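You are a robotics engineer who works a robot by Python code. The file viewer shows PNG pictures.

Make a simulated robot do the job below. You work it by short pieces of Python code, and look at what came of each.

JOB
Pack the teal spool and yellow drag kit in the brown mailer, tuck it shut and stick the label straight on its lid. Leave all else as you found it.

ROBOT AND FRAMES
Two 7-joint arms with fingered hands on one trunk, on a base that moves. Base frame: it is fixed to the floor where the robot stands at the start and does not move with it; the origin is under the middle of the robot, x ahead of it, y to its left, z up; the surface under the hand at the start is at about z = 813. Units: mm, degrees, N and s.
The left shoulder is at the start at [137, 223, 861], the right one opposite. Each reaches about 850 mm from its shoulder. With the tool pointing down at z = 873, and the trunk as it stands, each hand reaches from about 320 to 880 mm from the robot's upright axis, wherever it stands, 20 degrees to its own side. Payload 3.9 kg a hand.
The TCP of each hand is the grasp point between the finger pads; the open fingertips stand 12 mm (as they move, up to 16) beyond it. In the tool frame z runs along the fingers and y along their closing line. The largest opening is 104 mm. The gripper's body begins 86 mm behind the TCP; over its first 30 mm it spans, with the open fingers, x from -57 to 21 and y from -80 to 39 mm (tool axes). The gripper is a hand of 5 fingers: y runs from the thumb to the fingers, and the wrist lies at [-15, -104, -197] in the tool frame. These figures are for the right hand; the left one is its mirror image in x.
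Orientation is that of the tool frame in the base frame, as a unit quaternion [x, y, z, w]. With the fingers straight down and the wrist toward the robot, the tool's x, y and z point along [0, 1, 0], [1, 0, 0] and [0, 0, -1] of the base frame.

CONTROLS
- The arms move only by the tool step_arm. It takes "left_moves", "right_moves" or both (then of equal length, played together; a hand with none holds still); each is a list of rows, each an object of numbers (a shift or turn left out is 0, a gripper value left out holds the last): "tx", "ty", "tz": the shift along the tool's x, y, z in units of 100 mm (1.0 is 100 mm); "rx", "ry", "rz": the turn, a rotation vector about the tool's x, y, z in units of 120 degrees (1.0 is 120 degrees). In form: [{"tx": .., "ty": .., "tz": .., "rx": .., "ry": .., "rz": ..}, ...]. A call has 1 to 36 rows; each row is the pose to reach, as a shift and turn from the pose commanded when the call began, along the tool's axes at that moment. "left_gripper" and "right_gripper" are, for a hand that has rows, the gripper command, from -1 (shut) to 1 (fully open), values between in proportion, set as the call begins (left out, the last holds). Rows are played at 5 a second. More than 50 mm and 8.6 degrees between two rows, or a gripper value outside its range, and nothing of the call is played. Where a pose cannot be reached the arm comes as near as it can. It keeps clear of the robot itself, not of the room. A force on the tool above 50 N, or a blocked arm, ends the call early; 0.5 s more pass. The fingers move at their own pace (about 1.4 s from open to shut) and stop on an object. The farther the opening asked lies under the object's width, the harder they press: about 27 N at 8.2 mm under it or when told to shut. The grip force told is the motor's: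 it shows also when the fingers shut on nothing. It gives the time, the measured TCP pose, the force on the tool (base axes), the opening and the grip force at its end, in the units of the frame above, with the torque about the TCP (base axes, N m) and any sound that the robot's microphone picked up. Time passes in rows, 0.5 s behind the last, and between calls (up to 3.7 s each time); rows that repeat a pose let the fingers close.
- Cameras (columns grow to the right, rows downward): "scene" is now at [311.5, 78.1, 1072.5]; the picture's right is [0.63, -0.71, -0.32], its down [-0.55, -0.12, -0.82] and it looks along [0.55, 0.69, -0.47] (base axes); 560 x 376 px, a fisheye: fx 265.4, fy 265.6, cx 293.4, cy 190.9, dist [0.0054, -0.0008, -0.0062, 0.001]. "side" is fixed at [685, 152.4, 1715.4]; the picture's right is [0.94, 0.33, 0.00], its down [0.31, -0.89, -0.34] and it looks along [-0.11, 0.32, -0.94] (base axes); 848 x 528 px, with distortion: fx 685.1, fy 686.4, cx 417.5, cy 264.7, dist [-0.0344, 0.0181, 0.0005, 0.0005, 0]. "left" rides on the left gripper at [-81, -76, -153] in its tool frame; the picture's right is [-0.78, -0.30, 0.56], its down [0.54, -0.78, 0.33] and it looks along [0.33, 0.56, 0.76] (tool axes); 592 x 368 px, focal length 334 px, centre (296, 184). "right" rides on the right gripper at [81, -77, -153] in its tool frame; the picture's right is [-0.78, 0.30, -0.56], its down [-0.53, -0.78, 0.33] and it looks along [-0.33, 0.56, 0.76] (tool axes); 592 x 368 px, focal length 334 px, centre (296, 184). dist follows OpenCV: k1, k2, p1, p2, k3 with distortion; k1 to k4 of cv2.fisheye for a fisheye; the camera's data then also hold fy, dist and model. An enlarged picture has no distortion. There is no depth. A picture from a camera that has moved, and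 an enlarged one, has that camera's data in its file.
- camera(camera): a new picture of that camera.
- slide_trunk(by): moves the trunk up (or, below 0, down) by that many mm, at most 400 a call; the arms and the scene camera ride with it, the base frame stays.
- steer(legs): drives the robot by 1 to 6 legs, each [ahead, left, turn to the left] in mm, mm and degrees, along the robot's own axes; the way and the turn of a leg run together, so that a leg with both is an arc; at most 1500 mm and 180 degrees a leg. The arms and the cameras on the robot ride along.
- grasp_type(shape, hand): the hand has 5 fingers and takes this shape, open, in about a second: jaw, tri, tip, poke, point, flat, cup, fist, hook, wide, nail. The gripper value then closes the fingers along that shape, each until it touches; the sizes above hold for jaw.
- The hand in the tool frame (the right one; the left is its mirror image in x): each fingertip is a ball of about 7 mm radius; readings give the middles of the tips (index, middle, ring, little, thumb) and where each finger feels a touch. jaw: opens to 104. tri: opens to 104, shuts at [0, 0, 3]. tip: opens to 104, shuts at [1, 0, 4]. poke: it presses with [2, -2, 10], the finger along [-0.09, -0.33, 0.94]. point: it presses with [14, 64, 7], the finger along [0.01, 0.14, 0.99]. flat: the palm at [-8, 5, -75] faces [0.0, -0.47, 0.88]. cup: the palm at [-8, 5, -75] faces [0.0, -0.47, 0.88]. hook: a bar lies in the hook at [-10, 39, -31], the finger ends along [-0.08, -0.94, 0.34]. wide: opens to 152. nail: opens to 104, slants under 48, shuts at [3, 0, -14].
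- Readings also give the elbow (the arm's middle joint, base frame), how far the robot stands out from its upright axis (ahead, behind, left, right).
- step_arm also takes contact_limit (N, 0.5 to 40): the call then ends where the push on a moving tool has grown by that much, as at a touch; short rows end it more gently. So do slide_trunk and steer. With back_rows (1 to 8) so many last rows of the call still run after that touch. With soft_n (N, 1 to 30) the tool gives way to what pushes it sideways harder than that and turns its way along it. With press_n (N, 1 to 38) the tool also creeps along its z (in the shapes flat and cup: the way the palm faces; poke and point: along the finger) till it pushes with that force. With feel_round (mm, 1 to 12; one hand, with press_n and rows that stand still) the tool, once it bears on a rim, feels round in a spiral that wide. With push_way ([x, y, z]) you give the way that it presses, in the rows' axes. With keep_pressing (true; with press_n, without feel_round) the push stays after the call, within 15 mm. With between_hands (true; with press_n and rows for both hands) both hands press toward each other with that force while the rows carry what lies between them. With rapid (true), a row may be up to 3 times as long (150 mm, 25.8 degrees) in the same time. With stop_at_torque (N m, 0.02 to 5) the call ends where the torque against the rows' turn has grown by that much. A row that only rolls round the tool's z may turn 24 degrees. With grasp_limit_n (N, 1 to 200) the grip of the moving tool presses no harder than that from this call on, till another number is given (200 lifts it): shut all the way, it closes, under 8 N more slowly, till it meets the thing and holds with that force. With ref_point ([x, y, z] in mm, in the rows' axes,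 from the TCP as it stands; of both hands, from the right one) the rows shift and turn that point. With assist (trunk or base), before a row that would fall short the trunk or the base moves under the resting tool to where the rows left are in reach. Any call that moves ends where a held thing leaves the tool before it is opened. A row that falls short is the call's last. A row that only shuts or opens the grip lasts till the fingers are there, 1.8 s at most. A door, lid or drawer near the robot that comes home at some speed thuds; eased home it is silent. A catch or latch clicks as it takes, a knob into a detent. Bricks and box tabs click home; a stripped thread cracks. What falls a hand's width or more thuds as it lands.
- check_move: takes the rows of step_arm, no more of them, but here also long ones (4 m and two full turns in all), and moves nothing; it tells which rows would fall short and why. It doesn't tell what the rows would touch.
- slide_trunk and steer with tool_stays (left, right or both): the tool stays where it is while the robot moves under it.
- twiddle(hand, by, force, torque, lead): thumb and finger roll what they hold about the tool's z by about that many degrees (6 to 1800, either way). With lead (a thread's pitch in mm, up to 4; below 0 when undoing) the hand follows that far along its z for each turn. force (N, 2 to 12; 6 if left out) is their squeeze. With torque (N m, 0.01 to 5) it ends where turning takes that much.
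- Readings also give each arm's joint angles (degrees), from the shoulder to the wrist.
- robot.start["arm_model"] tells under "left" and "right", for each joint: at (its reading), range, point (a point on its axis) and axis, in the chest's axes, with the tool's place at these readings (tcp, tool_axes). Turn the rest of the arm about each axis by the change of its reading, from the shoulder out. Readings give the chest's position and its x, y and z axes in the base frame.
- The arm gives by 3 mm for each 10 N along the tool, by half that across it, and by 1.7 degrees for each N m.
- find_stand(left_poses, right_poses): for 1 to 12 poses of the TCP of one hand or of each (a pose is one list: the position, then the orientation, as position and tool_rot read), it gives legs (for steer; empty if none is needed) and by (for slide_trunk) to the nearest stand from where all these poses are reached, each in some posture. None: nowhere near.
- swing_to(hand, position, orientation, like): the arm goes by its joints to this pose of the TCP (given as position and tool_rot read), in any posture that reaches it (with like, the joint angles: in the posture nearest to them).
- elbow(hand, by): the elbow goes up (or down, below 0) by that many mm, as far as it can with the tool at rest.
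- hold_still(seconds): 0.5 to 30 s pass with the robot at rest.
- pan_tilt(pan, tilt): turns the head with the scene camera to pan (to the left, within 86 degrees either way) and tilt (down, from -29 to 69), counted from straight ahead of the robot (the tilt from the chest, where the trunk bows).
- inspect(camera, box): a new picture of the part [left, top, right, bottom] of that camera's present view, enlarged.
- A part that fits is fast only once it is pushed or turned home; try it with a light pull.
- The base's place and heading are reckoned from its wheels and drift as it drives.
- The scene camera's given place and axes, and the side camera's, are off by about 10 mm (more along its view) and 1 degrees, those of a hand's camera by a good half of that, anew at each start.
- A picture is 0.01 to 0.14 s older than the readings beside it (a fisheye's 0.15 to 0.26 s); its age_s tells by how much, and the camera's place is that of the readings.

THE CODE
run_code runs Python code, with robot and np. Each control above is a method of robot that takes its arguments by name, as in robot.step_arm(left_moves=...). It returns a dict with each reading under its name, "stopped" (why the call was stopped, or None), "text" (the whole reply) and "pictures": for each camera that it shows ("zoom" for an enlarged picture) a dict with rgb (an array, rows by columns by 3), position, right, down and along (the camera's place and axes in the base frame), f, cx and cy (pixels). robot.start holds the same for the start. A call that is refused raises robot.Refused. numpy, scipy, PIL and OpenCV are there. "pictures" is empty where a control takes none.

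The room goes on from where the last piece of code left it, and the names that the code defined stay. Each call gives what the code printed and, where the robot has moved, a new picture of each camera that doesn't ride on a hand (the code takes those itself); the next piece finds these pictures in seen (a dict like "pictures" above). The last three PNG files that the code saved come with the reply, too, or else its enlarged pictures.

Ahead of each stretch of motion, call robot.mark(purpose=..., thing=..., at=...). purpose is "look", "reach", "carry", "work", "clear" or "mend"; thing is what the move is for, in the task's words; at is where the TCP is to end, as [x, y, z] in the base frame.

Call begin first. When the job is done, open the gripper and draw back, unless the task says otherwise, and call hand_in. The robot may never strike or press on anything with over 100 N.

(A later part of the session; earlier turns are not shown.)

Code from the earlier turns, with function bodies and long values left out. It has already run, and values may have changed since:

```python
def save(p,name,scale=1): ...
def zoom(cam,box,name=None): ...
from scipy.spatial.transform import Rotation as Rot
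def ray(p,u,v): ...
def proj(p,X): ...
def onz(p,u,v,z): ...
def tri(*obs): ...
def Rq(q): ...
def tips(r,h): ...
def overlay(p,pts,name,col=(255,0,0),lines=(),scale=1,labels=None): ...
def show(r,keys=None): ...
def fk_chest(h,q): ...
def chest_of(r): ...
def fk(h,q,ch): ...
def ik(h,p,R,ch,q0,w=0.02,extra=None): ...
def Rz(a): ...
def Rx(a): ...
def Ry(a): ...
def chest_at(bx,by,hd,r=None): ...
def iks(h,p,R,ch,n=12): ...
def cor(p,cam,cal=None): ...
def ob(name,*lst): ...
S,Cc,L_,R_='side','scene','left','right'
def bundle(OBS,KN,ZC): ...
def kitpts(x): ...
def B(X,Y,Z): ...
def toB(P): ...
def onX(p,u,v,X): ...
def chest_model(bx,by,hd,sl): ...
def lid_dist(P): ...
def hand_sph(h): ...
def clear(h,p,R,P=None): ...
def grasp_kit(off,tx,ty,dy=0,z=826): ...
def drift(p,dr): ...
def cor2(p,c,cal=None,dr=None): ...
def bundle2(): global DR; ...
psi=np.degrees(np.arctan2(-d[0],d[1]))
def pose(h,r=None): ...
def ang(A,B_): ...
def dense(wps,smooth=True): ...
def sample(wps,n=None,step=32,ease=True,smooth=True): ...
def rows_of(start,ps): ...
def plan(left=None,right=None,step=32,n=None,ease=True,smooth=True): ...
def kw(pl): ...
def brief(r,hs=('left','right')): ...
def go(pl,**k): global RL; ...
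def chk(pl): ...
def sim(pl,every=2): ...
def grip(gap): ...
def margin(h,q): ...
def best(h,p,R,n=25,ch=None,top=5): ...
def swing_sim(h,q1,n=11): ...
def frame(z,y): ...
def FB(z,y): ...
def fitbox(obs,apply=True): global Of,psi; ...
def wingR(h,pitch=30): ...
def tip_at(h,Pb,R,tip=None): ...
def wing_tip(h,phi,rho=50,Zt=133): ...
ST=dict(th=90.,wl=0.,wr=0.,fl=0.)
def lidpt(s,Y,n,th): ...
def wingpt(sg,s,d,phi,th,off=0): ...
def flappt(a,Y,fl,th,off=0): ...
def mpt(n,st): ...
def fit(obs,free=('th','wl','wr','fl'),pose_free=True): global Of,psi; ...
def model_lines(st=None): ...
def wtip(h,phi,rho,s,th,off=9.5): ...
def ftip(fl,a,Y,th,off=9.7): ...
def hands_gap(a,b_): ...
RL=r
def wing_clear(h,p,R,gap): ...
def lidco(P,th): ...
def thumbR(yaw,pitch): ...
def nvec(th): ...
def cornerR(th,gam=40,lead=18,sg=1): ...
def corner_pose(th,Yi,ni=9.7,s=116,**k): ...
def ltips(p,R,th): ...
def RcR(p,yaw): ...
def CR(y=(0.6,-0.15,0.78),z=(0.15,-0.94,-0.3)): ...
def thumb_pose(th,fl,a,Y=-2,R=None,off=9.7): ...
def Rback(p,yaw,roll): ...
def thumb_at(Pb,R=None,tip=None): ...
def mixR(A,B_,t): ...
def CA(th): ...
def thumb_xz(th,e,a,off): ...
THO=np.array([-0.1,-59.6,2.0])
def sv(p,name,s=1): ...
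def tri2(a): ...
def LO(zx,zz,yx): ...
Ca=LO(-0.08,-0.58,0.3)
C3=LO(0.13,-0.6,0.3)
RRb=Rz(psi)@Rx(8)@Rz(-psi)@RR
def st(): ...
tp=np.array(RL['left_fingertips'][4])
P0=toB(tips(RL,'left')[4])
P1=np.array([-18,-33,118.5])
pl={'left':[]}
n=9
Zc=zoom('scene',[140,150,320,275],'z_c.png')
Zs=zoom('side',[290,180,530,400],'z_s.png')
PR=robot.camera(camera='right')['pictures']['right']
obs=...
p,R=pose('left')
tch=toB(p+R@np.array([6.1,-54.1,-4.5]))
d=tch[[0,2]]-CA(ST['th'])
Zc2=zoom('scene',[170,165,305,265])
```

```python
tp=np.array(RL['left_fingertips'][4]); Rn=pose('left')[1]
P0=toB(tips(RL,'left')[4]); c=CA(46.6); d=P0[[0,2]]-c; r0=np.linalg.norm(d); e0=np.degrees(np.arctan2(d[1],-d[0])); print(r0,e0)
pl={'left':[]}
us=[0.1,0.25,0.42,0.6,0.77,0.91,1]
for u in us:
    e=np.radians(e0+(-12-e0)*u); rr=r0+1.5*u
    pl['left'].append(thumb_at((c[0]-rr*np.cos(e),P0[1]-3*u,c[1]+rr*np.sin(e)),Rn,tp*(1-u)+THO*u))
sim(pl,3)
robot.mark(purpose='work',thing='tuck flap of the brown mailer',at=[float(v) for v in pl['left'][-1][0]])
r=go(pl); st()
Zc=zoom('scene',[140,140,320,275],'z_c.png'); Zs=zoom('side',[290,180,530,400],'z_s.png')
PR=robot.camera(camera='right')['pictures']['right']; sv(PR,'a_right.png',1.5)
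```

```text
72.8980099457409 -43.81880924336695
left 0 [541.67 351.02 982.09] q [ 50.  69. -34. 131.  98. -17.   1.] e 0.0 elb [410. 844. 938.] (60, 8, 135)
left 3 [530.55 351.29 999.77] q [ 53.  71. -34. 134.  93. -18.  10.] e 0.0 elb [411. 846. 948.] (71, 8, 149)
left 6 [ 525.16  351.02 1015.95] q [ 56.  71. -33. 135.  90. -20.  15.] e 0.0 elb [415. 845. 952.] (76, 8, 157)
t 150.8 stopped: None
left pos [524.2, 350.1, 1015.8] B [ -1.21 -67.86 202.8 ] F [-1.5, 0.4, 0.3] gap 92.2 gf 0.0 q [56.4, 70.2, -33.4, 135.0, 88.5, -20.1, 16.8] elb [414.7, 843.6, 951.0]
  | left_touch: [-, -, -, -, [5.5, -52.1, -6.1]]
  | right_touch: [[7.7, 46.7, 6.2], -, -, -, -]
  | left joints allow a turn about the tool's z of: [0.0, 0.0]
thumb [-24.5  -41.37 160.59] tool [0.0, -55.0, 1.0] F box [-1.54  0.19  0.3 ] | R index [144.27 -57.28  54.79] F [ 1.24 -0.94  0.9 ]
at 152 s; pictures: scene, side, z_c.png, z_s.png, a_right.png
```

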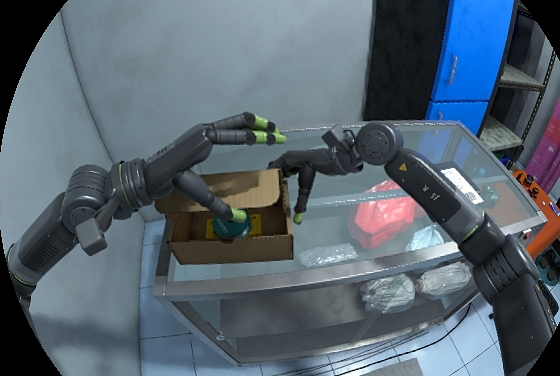

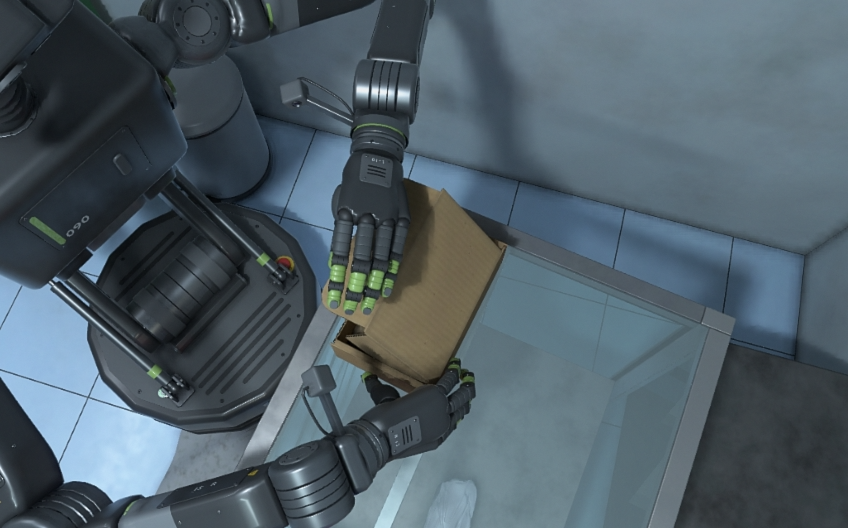

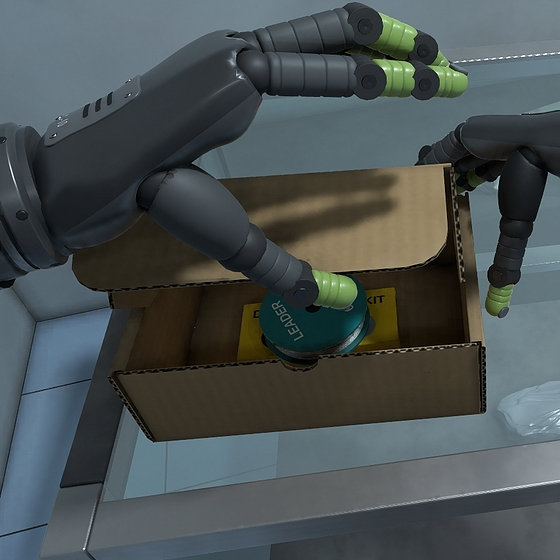

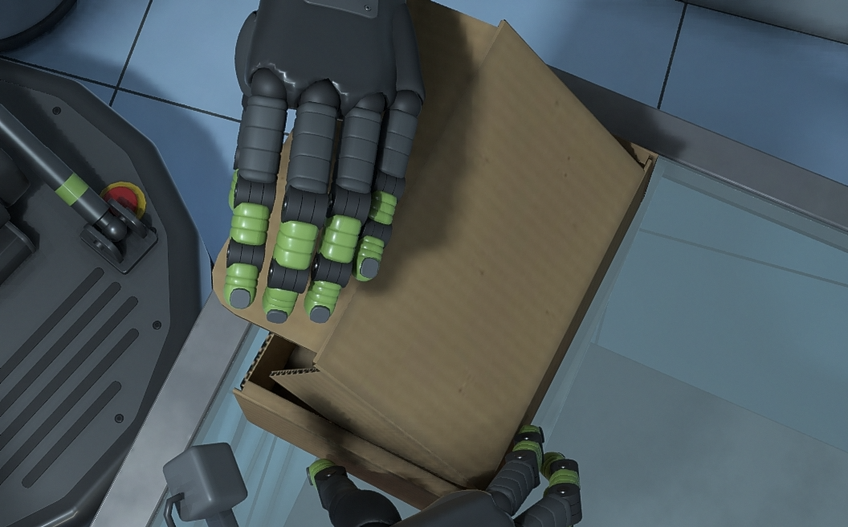

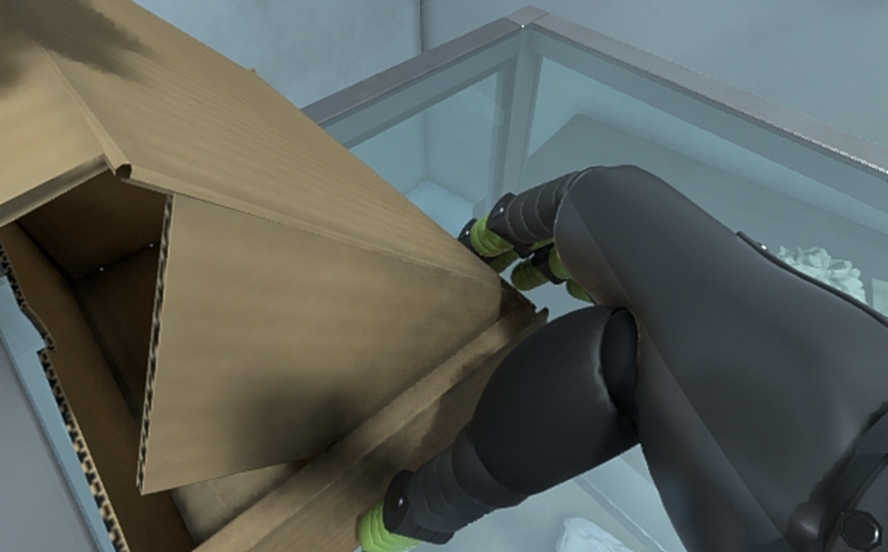

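```python
ST['fl']=55
obs=[('FRT',Cc,Zc,484,343),('FRB',Cc,Zc,486,412),('FLB',Cc,Zc,153,441),('FLT',Cc,Zc,109,374),('LRT',Cc,Zc,451,165),
('BLT',S,Zs,657,154),('FRT',S,Zs,233,392),('LLT',S,Zs,503,20),('LRT',S,Zs,315,365),('LRT',R_,PR,122/1.5,171/1.5),('BRT',R_,PR,546/1.5,310/1.5),('NR',Cc,Zc,321,358),('NL',Cc,Zc,281,362)]
fit(obs,free=('th',))
st()
p,R=pose('left'); tch=toB(p+R@np.array([5.5,-52.1,-6.1])); print('touch L',tch,'THO',toB(p+R@THO))
d=tch[[0,2]]-CA(ST['th']); print(CA(ST['th']),'len',np.linalg.norm(d),'e',np.degrees(np.arctan2(d[1],-d[0])))
print('LRT',tri2([(S,Zs,315,365),(Cc,Zc,451,165),(R_,PR,122/1.5,171/1.5)]))
p,R=pose('right'); print('camR',toB(p+R@np.array([81,-77,-153])),[toB(t).round() for t in tips(RL,'right')])
overlay(cor(Zs,S),tips(RL,'right'),'o_s.png',lines=model_lines())
overlay(cor(Zc,Cc),[tips(RL,'left')[4]],'o_c.png',lines=model_lines(),scale=1.7)
```

```text
box [532.02 415.88  -7.39] moved [-2.68 -1.27  0.49] {'th': 47.4, 'wl': 87.6, 'wr': 88.1, 'fl': 55} res [1.95 0.83 1.17 2.49 1.98 2.02 2.57 2.63 2.27 1.89 0.94 1.33 0.17]
thumb [-22.37 -39.55 160.59] tool [0.0, -55.0, 1.0] F box [-1.54  0.2   0.3 ] | R index [146.26 -56.91  54.79] F [ 1.23 -0.95  0.9 ]
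touch L [-16.98 -33.49 165.43] THO [-24.28 -38.08 156.55]
[ 48.34 173.55] len 65.82290473551105 e -7.090492484999739
LRT (array([ 48.7, -97.3, 176.1]), [1.4, 1.4, 0.4])
camR [  47.65 -161.37  216.83] [array([146., -57.,  55.]), array([162., -64.,  46.]), array([170., -78.,  38.]), array([182., -99.,  44.]), array([  57., -122.,   47.])]
at 152 s; pictures: o_s.png, o_c.png
```

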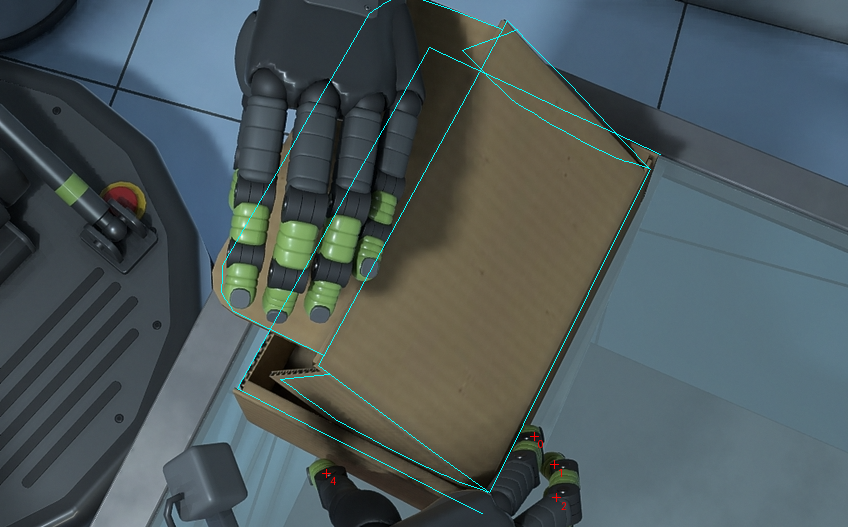

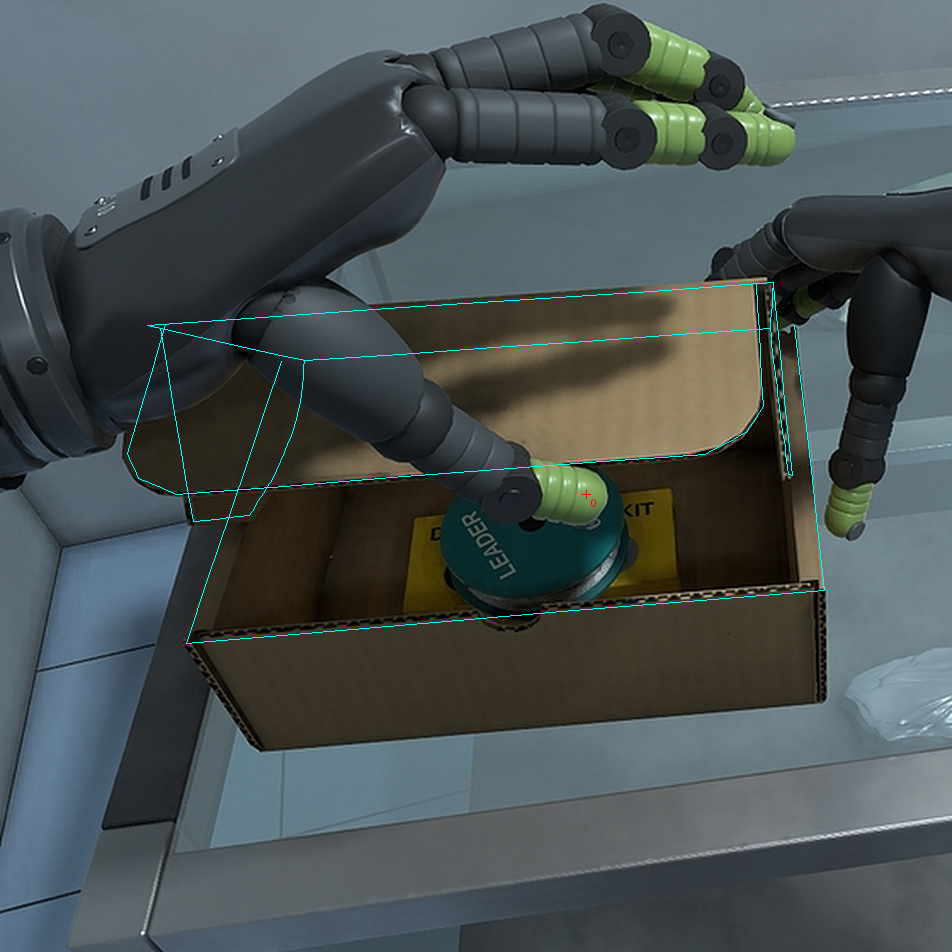

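```python
Rn=pose('left')[1]; C3=LO(0.13,-0.6,0.3); Yt=-45
W=[(-28,-39,159),(-32.5,-41,168),(-32,-43,181),(-25,-44,191),(-15,Yt,192)]
pl={'left':[thumb_at(P,Rn,THO) for P in W]}
K=np.array([(47.4,2,57),(47,-15,55),(45.5,-32,52.5),(43,-48,50.5),(39,-62,48.7),(35.5,-71,47.5)])
for u in [0,0.45,0.95,1.45,1.95,2.45,2.95,3.45,3.95,4.4,4.75,5]:
    th,e,a=[np.interp(u,range(6),K[:,i]) for i in range(3)]
    x,z=thumb_xz(th,e,a,10.5); x+=3*min(1,u/3)
    pl['left'].append(thumb_at((x,Yt,z),mixR(Rn,C3,min(1,u/3)),THO))
for p,R in pl['left']: print(toB(p+R@THO).round(1), toB(p+R@np.array([-6,60,4])).round())
sim(pl,4)
robot.mark(purpose='work',thing='tuck flap of the brown mailer',at=[float(v) for v in pl['left'][-1][0]])
r=go(pl); st()
Zc=zoom('scene',[140,150,320,275],'z_c.png'); Zs=zoom('side',[290,180,530,400],'z_s.png')
PR=robot.camera(camera='right')['pictures']['right']; sv(PR,'a_right.png',1.5)
```

```text
[-28. -39. 159.] [  17. -102.  250.]
[-32.5 -41.  168. ] [  13. -104.  259.]
[-32. -43. 181.] [  13. -106.  272.]
[-25. -44. 191.] [  20. -107.  282.]
[-15. -45. 192.] [  30. -108.  283.]
[ -8.3 -45.  186. ] [  37. -108.  277.]
[ -8.4 -45.  178.2] [  37. -108.  269.]
[ -7.4 -45.  169.6] [  39. -108.  260.]
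[ -5.8 -45.  160.8] [  40. -108.  251.]
[ -3.3 -45.  152.4] [  43. -108.  243.]
[ -0.9 -45.  144.2] [  46. -108.  234.]
[  2.2 -45.  136.6] [  49. -108.  227.]
[  3.8 -45.  129.1] [  51. -108.  219.]
[  5.7 -45.  122. ] [  53. -108.  212.]
[  6.5 -45.  117.3] [  54. -108.  207.]
[  7.2 -45.  113.8] [  54. -108.  204.]
[  7.7 -45.  111.4] [  55. -108.  202.]
left 0 [ 520.39  349.67 1018.25] q [ 56.  71. -33. 135.  89. -20.  17.] e 0.0 elb [415. 845. 953.] (79, 8, 158)
left 4 [ 532.52  342.05 1051.25] q [ 64.  66. -33. 132.  89. -27.  20.] e 0.0 elb [438. 825. 951.] (66, 8, 145)
left 8 [ 542.05  340.86 1019.83] q [ 59.  66. -34. 131.  88. -23.  16.] e 0.0 elb [430. 829. 942.] (57, 8, 138)
left 12 [552.02 339.63 987.89] q [ 55.  66. -36. 130.  88. -20.  11.] e 0.0 elb [424. 830. 932.] (47, 8, 125)
left 16 [555.94 339.12 970.29] q [ 52.  66. -37. 129.  90. -18.   7.] e 0.0 elb [421. 831. 926.] (43, 8, 120)
t 155.8 stopped: None
left pos [556.1, 339.1, 971.3] B [ 33.75 -73.05 158.3 ] F [-2.8, 0.9, 2.2] gap 93.6 gf 0.0 q [53.6, 66.6, -38.0, 130.1, 85.3, -17.6, 11.4] elb [421.7, 832.4, 931.3]
  | left_touch: [-, -, -, -, [3.3, -59.9, 8.7]]
  | right_touch: [[9.8, 46.7, -16.0], -, -, -, -]
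  | left joints allow a turn about the tool's z of: [0.0, 0.0]
thumb [  8.96 -49.01 117.19] tool [-1.8, -53.6, 2.4] F box [-2.89  0.53  2.2 ] | R index [155.52 -54.47  57.53] F [ 2.4 -0.6  0.1]
at 157 s; pictures: scene, side, z_c.png, z_s.png, a_right.png
```

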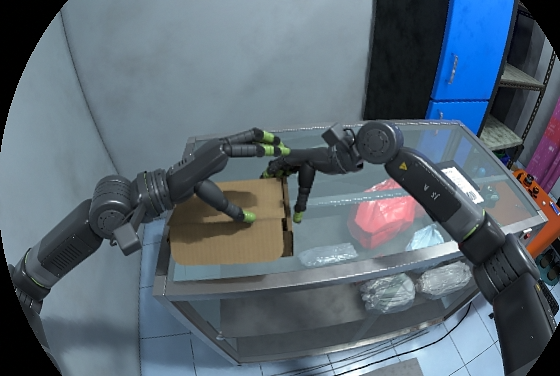

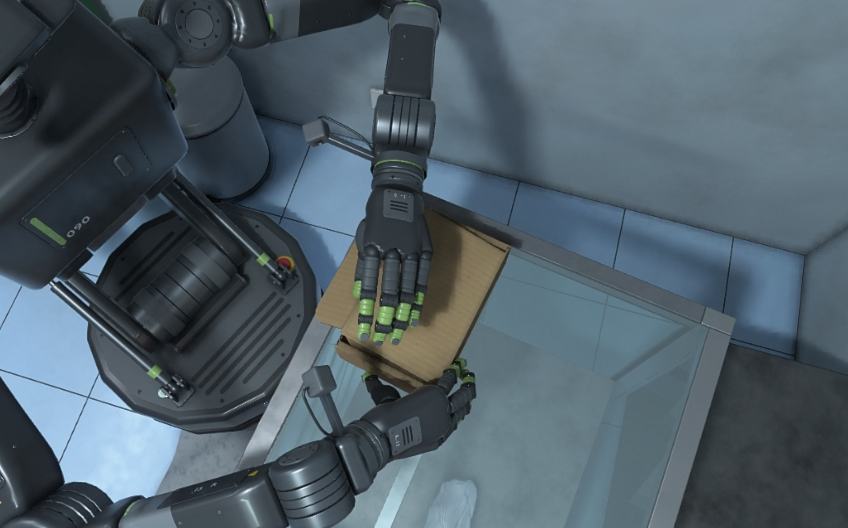

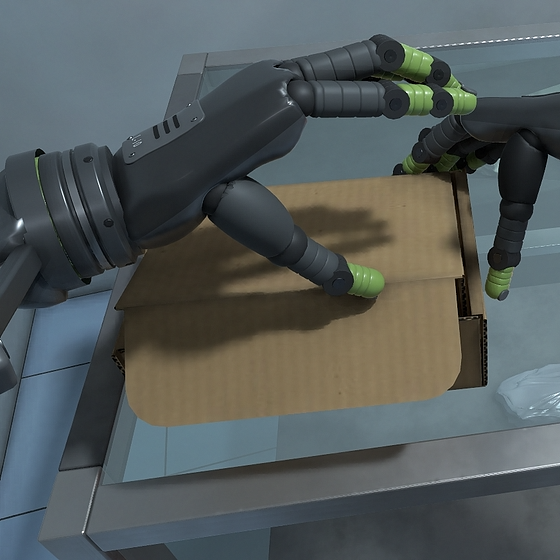

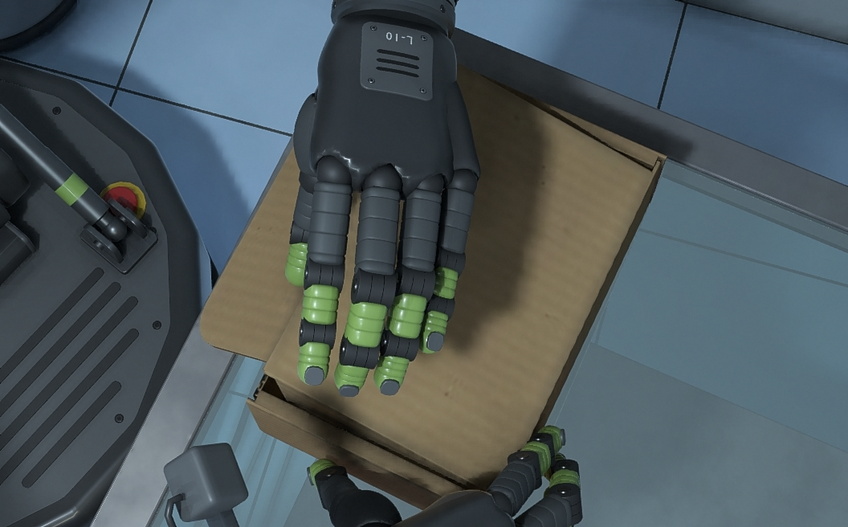

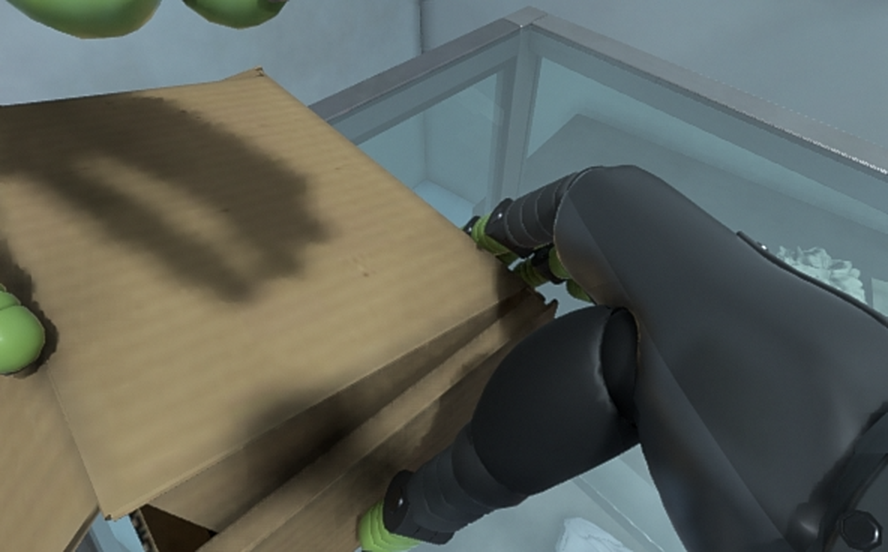

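```python
ST['th']=16; ST['fl']=45
obs=[('FRT',Cc,Zc,486,319),('FRB',Cc,Zc,487,386),('FLT',Cc,Zc,112,351),('LRT',Cc,Zc,464,276),('LLT',Cc,Zc,115,309),('BRT',Cc,Zc,468,171),
('BLT',S,Zs,666,158),('FRT',S,Zs,248,401),('LRT',S,Zs,268,373),('LRT',R_,PR,110/1.5,516/1.5),('BRT',R_,PR,556/1.5,302/1.5),('BLT',R_,PR,262/1.5,68/1.5)]
fit(obs,free=('th',)); st()
Zc2=zoom('scene',[230,195,305,280]); Zs2=zoom('side',[295,290,385,375])
best_=[]
p,R=pose('left'); print('touch',toB(p+R@np.array([3.3,-59.9,8.7])),CA(ST['th']))
overlay(cor(Zs2,S),[],'o_s.png',lines=model_lines())
overlay(cor(Zc2,Cc),[tips(RL,'left')[4]],'o_c.png',lines=model_lines(),scale=1.5)
def geo(th,b,off=10.5):
    d=b-CA(th); r=np.linalg.norm(d); a=np.sqrt(max(r*r-off*off,1)); e=np.degrees(np.arctan2(d[1],-d[0])-np.arctan2(off,a)); return e,a
def simu(path,th,mu,psi0=45,kf=0.0031,kl=0.005,th0=36.5,fl=0.068,pr=False):
    pts=[path[0]]
    for p0,p1 in zip(path[:-1],path[1:]):
        n=int(np.linalg.norm(np.subtract(p1,p0))/0.5)+1; pts+= [np.add(p0,np.subtract(p1,p0)*(i+1)/n) for i in range(n)]
    e,a=geo(th,np.array(pts[0],float)); out=[]
    tq=lambda ps: np.clip(kf*(ps-psi0),0,None)
    for k,b in enumerate(pts):
        b=np.array(b,float); N=tq(th-e)/max(a,3)*1000; m=mu(e) if callable(mu) else mu
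        T=th+np.linspace(-1.5,1.5,301); EA=np.array([geo(t,b) for t in T]); PS=T-EA[:,0]
        slip=EA[:,1]-a-8*np.radians(EA[:,0]-e)
        U=np.radians(0.5*kl*(T-th0)**2+fl*abs(T-th)+0.5*kf*np.clip(PS-psi0,0,None)**2)+m*N*abs(slip)/1000
        i=np.argmin(U); th=T[i]; e,a=EA[i]; out.append((b[0],b[1],th,th-e,a,N))
    return np.array(out)
old=[(-8.3,186),(-8.4,178),(-7.4,169.6),(-5.8,160.8),(-3.3,152.4),(-1.9,144),(0,136.6),(1,129),(2.7,122),(4,117)]
for mu in(0.2,0.35,0.5,0.75,1.0): print(mu,simu(old,47.4,mu)[-1])
```

```text
box [536.43 413.74  -6.8 ] moved [ 4.41 -2.14  0.59] {'th': 13.1, 'wl': 87.6, 'wr': 88.1, 'fl': 45} res [1.13 1.61 2.81 0.29 2.32 0.67 0.23 2.78 0.61 3.76 1.8  2.57]
thumb [  3.82 -47.5  117.19] tool [-1.8, -53.6, 2.4] F box [-2.89  0.56  2.2 ] | R index [150.33 -54.45  57.53] F [ 2.39 -0.62  0.1 ]
touch [  6.45 -47.49 107.27] [  8.93 105.97]
0.2 [  4.   117.    14.79  48.73   1.     3.9 ]
0.35 [  4.   117.    14.91  50.26   1.     5.57]
0.5 [  4.   117.    28.72 101.95  26.84   6.49]
0.75 [  4.   117.    33.8  102.67  39.12   4.53]
1.0 [  4.   117.    36.39 103.43  45.29   3.97]
at 159 s; pictures: o_s.png, o_c.png
```

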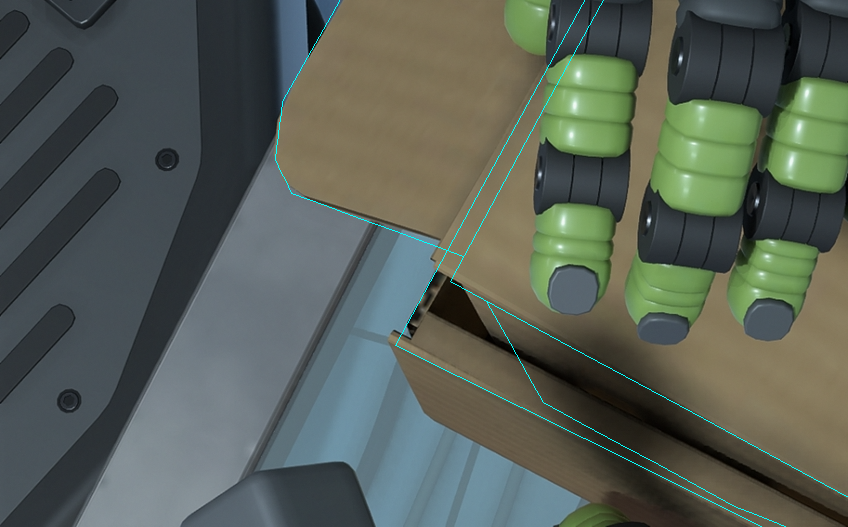

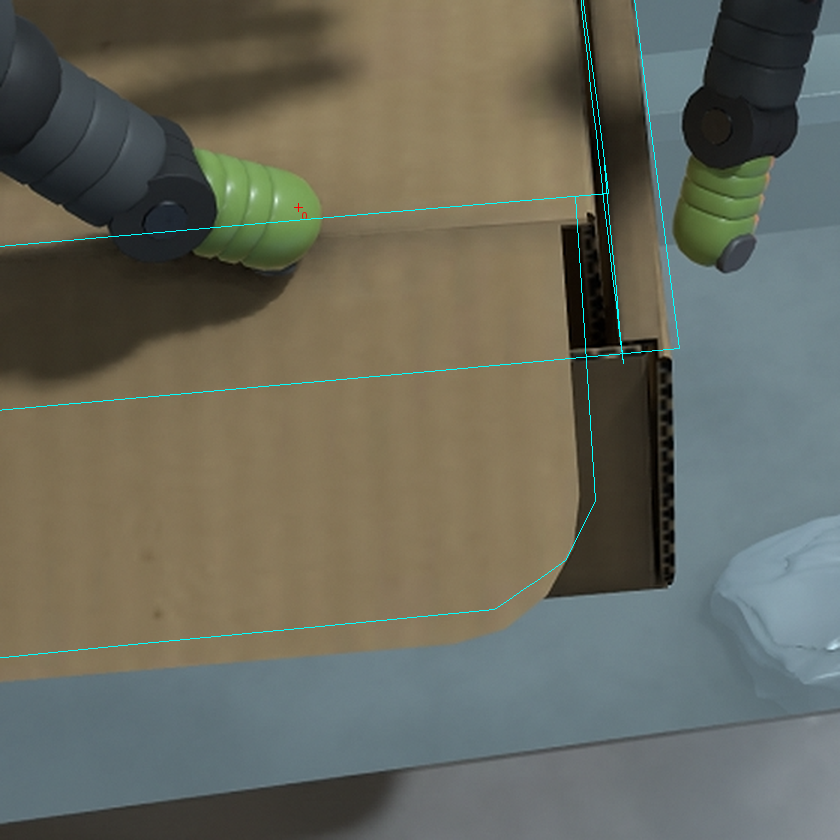

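```python
K=np.array([(23,-22,57),(22.5,-35,55),(22,-50,53),(22.5,-62,51.5),(25,-67,50.5),(28.5,-69,50),(31,-72,49.5),(31.5,-78,48.7)])
path=[thumb_xz(*k,10.5) for k in K]; print(np.round(path,1))
for mu in(0.3,0.5,lambda e:0.3 if e>-55 else 0.6,lambda e:0.3 if e>-55 else 0.75):
    o=simu(path,23,mu); print(o[[len(o)//3,len(o)//2,2*len(o)//3,-1]].round(1).tolist())
D1=LO(0,-0.62,0.55); D2=LO(0.13,-0.62,0.5)
Rn=pose('left')[1]
print(toB(pose('left')[0]+Rn@THO))
W=[(-1,-45,118),(-7,-45,127),(-17,-45,133),(-28,-46,132),(-35,-46,128.5),(-38,-46,125)]
pl={'left':[thumb_at(P,mixR(Rn,D1,u),THO) for P,u in zip(W,(0.08,0.3,0.55,0.8,0.95,1))]}
sim(pl,2)
pl2={'left':pl['left']+[thumb_at((x,-46,z),mixR(D1,D2,i/7),THO) for i,(x,z) in enumerate(path)]}
sim(pl2,2); chk(pl2)
for R in(D1,D2): print((Rz(psi).T@R@np.array([45,-5,-118])).round(),(Rz(psi).T@R@np.array([52,35,-102])).round(),(Rz(psi).T@R@np.array([-81,-16,-155])).round())
```

```text
[[-40.7 116.2]
 [-35.5 103.8]
 [-27.   91.8]
 [-17.9  86.2]
 [-11.5  89.6]
 [ -6.2  96.3]
 [ -0.9 100.4]
 [  4.6  99.8]]
[[-30.1, 96.2, 22.8, 67.9, 54.5, 1.3], [-22.0, 88.7, 22.4, 79.0, 52.1, 2.0], [-12.3, 89.2, 22.4, 88.7, 45.3, 2.9], [4.6, 99.8, 27.5, 109.5, 39.2, 5.0]]
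[[-30.1, 96.2, 22.8, 67.9, 54.5, 1.3], [-22.0, 88.7, 22.4, 79.0, 52.1, 2.0], [-12.3, 89.2, 24.6, 91.0, 50.5, 2.8], [4.6, 99.8, 31.5, 109.5, 48.8, 4.1]]
[[-30.1, 96.2, 22.8, 67.9, 54.5, 1.3], [-22.0, 88.7, 22.4, 79.0, 52.1, 2.0], [-12.3, 89.2, 24.7, 91.0, 50.6, 2.8], [4.6, 99.8, 31.6, 109.5, 48.9, 4.0]]
[[-30.1, 96.2, 22.8, 67.9, 54.5, 1.3], [-22.0, 88.7, 22.4, 79.0, 52.2, 2.0], [-12.3, 89.2, 24.7, 91.0, 50.7, 2.8], [4.6, 99.8, 31.6, 109.5, 49.0, 4.0]]
[  2.68 -43.57 112.47]
left 0 [553.38 338.08 976.26] q [ 54.  66. -38. 130.  85. -19.  14.] e 0.0 elb [423. 831. 931.] (50, 8, 128)
left 2 [543.73 339.9  987.41] q [ 56.  67. -36. 132.  80. -24.  29.] e 0.0 elb [426. 831. 935.] (57, 8, 139)
left 4 [530.62 341.13 979.03] q [ 54.  67. -35. 135.  75. -27.  39.] e 0.0 elb [422. 833. 934.] (68, 8, 151)
left 5 [528.22 341.51 975.01] q [ 54.  67. -35. 135.  74. -26.  40.] e 0.0 elb [420. 835. 934.] (70, 8, 152)
left 0 [553.38 338.08 976.26] q [ 54.  66. -38. 130.  85. -19.  14.] e 0.0 elb [423. 831. 931.] (50, 8, 128)
left 2 [543.73 339.9  987.41] q [ 56.  67. -36. 132.  80. -24.  29.] e 0.0 elb [426. 831. 935.] (57, 8, 139)
left 4 [530.62 341.13 979.03] q [ 54.  67. -35. 135.  75. -27.  39.] e 0.0 elb [422. 833. 934.] (68, 8, 151)
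left 6 [525.49 341.83 966.16] q [ 52.  68. -35. 136.  73. -25.  40.] e 0.0 elb [416. 837. 932.] (73, 8, 154)
left 8 [539.18 341.25 942.64] q [ 48.  67. -36. 134.  67. -22.  40.] e 0.0 elb [412. 836. 921.] (60, 8, 147)
left 10 [554.51 340.46 941.31] q [ 48.  65. -35. 132.  65. -23.  40.] e 0.0 elb [414. 832. 915.] (46, 8, 139)
left 12 [564.97 340.24 952.95] q [ 49.  64. -34. 132.  62. -25.  42.] e 0.0 elb [419. 827. 913.] (36, 8, 136)
left 13 [570.35 340.11 952.74] q [ 49.  64. -34. 131.  61. -25.  43.] e 0.0 elb [420. 825. 910.] (31, 8, 134)
every row is in reach
left fingertips at the last pose, as now bent (base frame): [[600.0, 307.0, 991.0], [614.0, 313.0, 983.0], [629.0, 321.0, 978.0], [638.0, 345.0, 981.0], [538.0, 365.0, 915.0]]
[ 31. 113.  47.] [62. 84. 58.] [-72.  97. 127.]
[ 16. 115.  50.] [49. 89. 63.] [-92.  88. 121.]
at 161 s; pictures: scene, side
```

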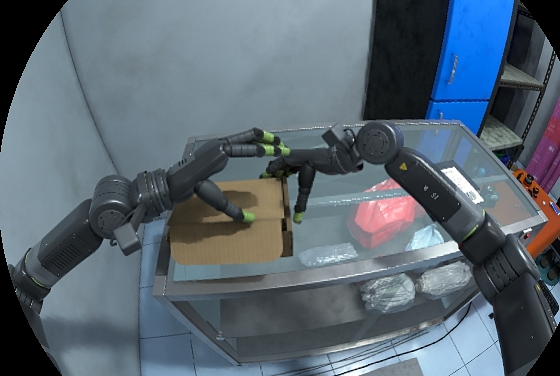

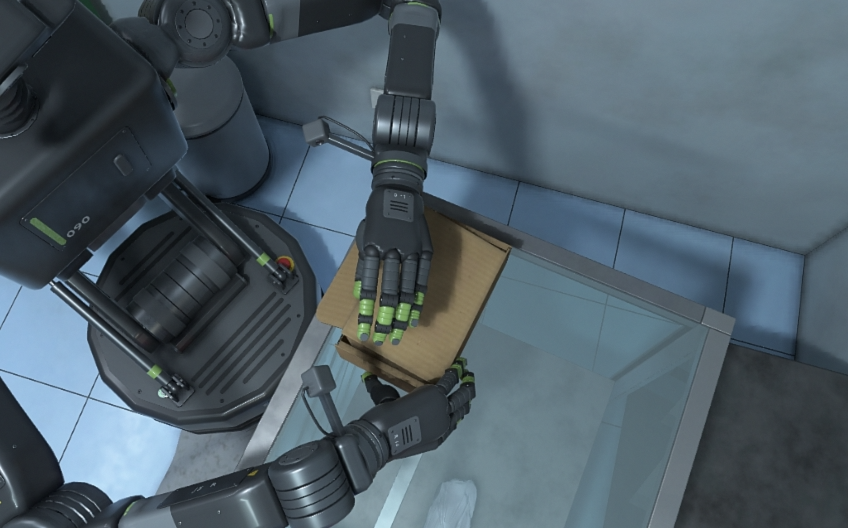

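```python
D1=LO(0,-0.66,0.55); D2=LO(0.13,-0.68,0.48)
pl={'left':[thumb_at(P,mixR(Rn,D1,u),THO) for P,u in zip(W,(0.08,0.3,0.55,0.8,0.95,1))]}
robot.mark(purpose='mend',thing='tuck flap of the brown mailer',at=[float(v) for v in pl['left'][-1][0]])
r=go(pl); st()
Zc=zoom('scene',[140,150,320,275],'z_c.png'); Zs=zoom('side',[290,180,530,400],'z_s.png')
PR=robot.camera(camera='right')['pictures']['right']; sv(PR,'a_right.png',1.5)
```

```text
t 162.8 stopped: None
left pos [530.1, 341.1, 971.5] B [  2.31 -72.88 158.5 ] F [-0.9, 0.1, 1.1] gap 98.1 gf 0.0 q [56.4, 66.1, -35.3, 135.3, 73.0, -31.5, 42.7] elb [429.1, 829.1, 934.9]
  | left joints allow a turn about the tool's z of: [0.0, -120.0]
thumb [-35.95 -44.41 123.72] tool [0.6, -59.0, 1.5] F box [-0.91 -0.01  1.1 ] | R index [148.38 -54.67  56.16] F [ 0.81 -0.   -0.7 ]
at 164 s; pictures: scene, side, z_c.png, z_s.png, a_right.png
```

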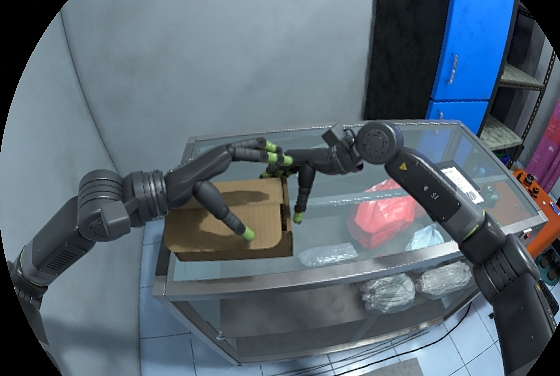

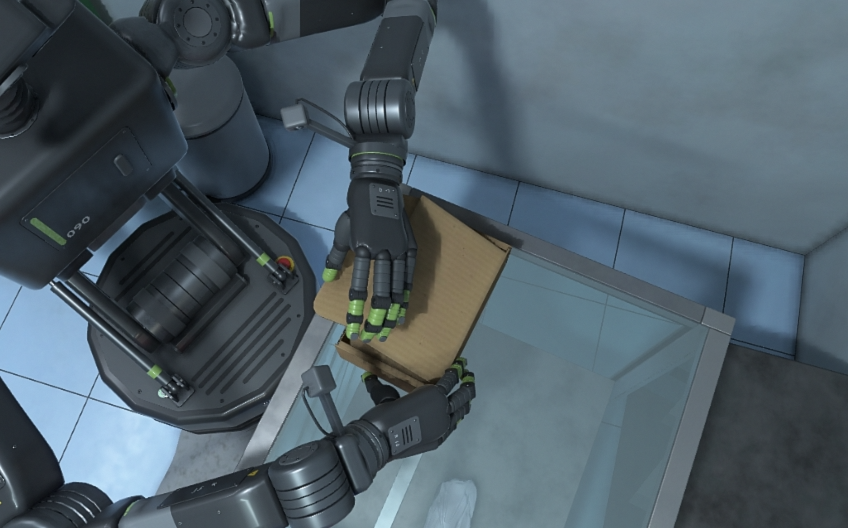

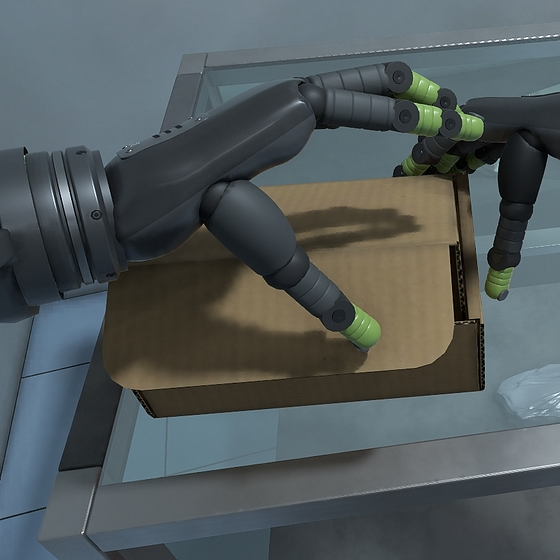

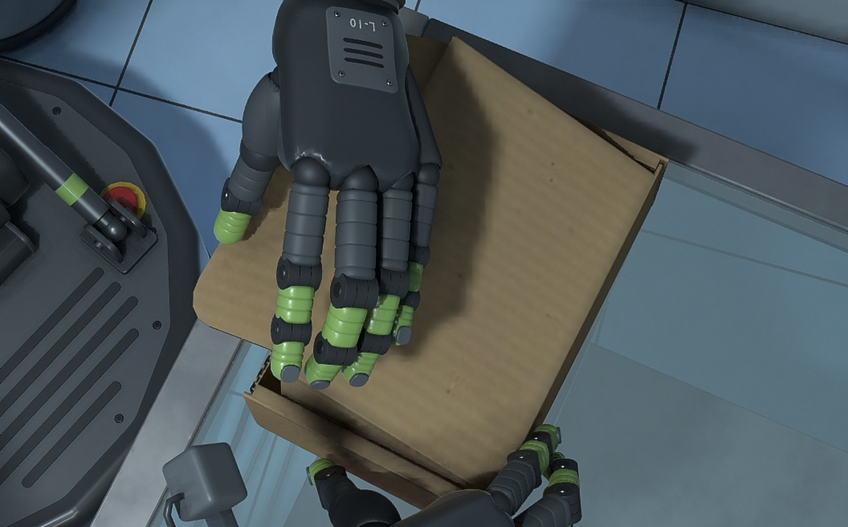

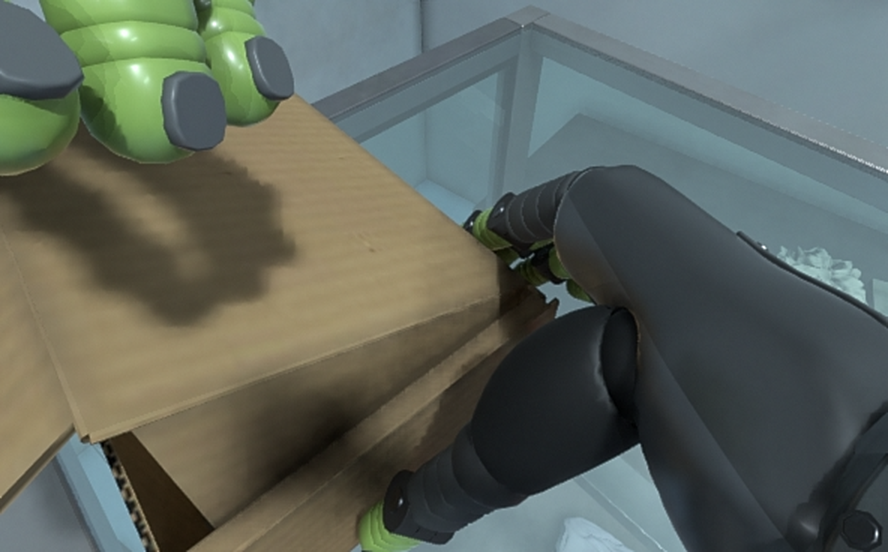

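```python
ST['th']=22; ST['fl']=40
obs=[('FRT',Cc,Zc,482,322),('FRB',Cc,Zc,484,389),('FLB',Cc,Zc,155,418),('LRT',Cc,Zc,458,244),('BRT',Cc,Zc,468,173),
('BLT',S,Zs,668,160),('FRT',S,Zs,243,395),('LRT',S,Zs,270,366),('LLT',S,Zs,453,36),('LRT',R_,PR,88/1.5,438/1.5),('BRT',R_,PR,556/1.5,300/1.5)]
fit(obs,free=('th',)); st()
Zc2=zoom('scene',[230,195,305,275]); Zs2=zoom('side',[295,270,385,365])
b=toB(tips(RL,'left')[4]); e,a=geo(ST['th'],b[[0,2]]); print(e,a,CA(ST['th'])); ST['fl']=ST['th']-e
overlay(cor(Zs2,S),[tips(RL,'left')[4]],'o_s.png',lines=model_lines())
overlay(cor(Zc2,Cc),[tips(RL,'left')[4]],'o_c.png',lines=model_lines(),scale=1.5)
print('LRT',tri2([(S,Zs,270,366),(Cc,Zc,458,244),(R_,PR,88/1.5,438/1.5)]))
```

```text
box [536.4  415.55  -7.57] moved [-0.03  1.81 -0.77] {'th': 23.2, 'wl': 87.6, 'wr': 88.1, 'fl': 40} res [1.42 1.56 1.34 0.83 0.68 0.55 1.69 3.21 3.   2.05 0.71]
thumb [-35.08 -46.68 123.72] tool [0.6, -59.0, 1.5] F box [-0.91 -0.02  1.1 ] | R index [149.37 -54.47  56.16] F [ 0.81  0.01 -0.7 ]
-16.70475854435754 50.37853633760718 [ 16.19 128.15]
LRT (array([ 16.7, -97.7, 130.1]), [2.4, 1.4, 1.4])
at 166 s; pictures: o_s.png, o_c.png
```

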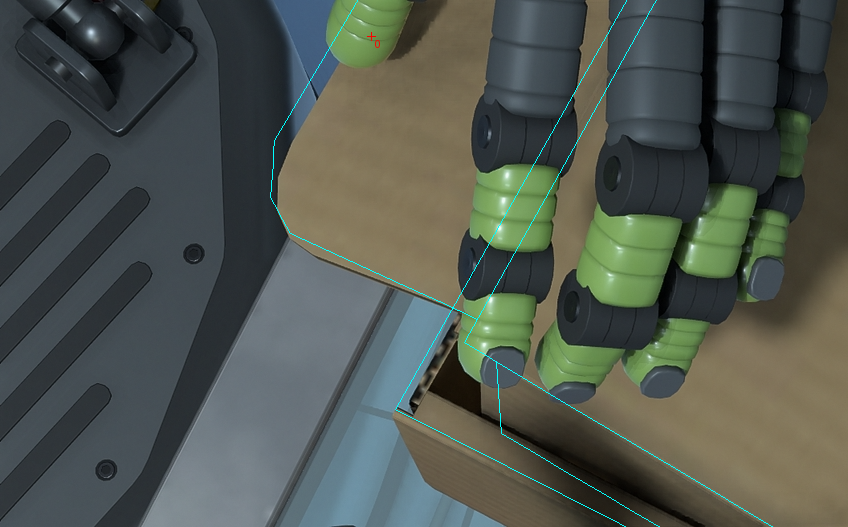

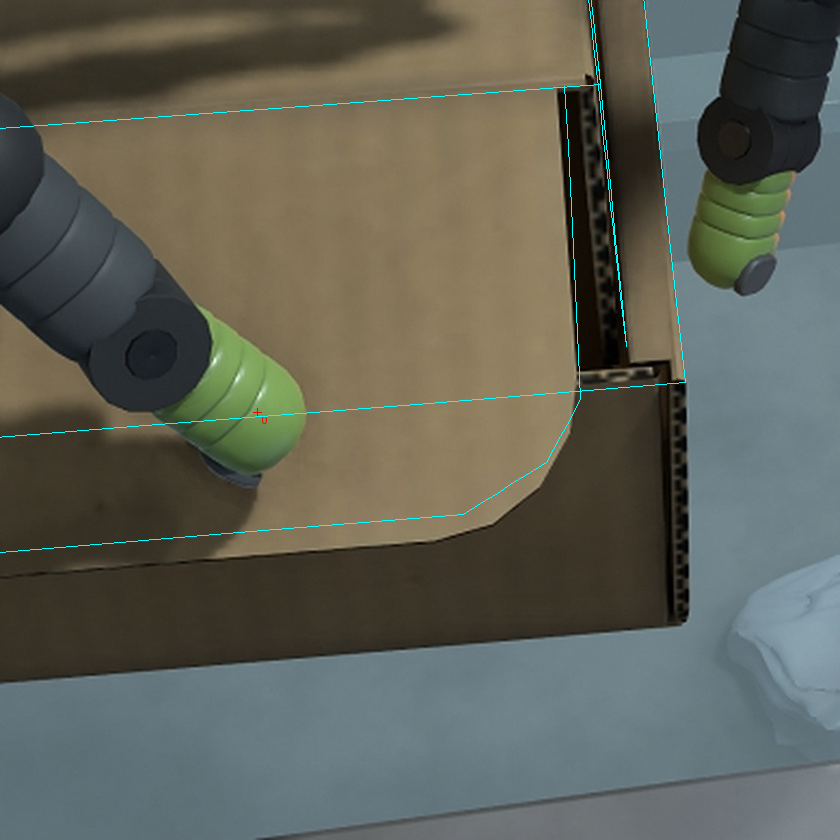

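```python
RL=robot.hold_still(seconds=0.5); brief(RL); st()
print('v1',tri2([(S,Zs2,279,178),(Cc,Zc2,495/1.5,523/1.5)]),'v2',tri2([(S,Zs2,278,214),(Cc,Zc2,541/1.5,487/1.5)]))
Zc3=zoom('scene',[150,170,270,270],'z_c.png')
PL=robot.camera(camera='left')['pictures']['left']; sv(PL,'a_left.png',1.5)
```

```text
t 168.6 stopped: None
left pos [529.6, 341.0, 971.2] B [  3.08 -74.8  158.2 ] F [-0.2, 0.6, 0.1] gap 98.1 gf 0.0 q [56.3, 66.1, -35.3, 135.3, 72.9, -31.5, 42.8] elb [429.1, 829.1, 934.9]
right pos [627.5, 311.7, 864.5] B [103.98 -90.95  51.5 ] F [0.9, -0.4, 0.7] gap 102.0 gf 0.1 q [80.7, 16.3, -59.8, 79.8, -89.9, 60.8, -162.4] elb [327.2, -1.5, 920.5]
  | left_mean force: [-0.08, -0.03, 0.22]
  | right_mean force: [0.23, -0.34, 0.1]
thumb [-35.49 -46.85 123.34] tool [0.6, -59.0, 1.5] F box [-0.28  0.57  0.1 ] | R index [149.37 -54.47  56.06] F [ 0.94 -0.28  0.7 ]
v1 (array([-42.4, -78.7, 102.9]), [0.7, 0.7]) v2 (array([-38.1, -85.9, 104.4]), [1.0, 1.0])
at 169 s; pictures: scene, side, z_c.png, a_left.png
```

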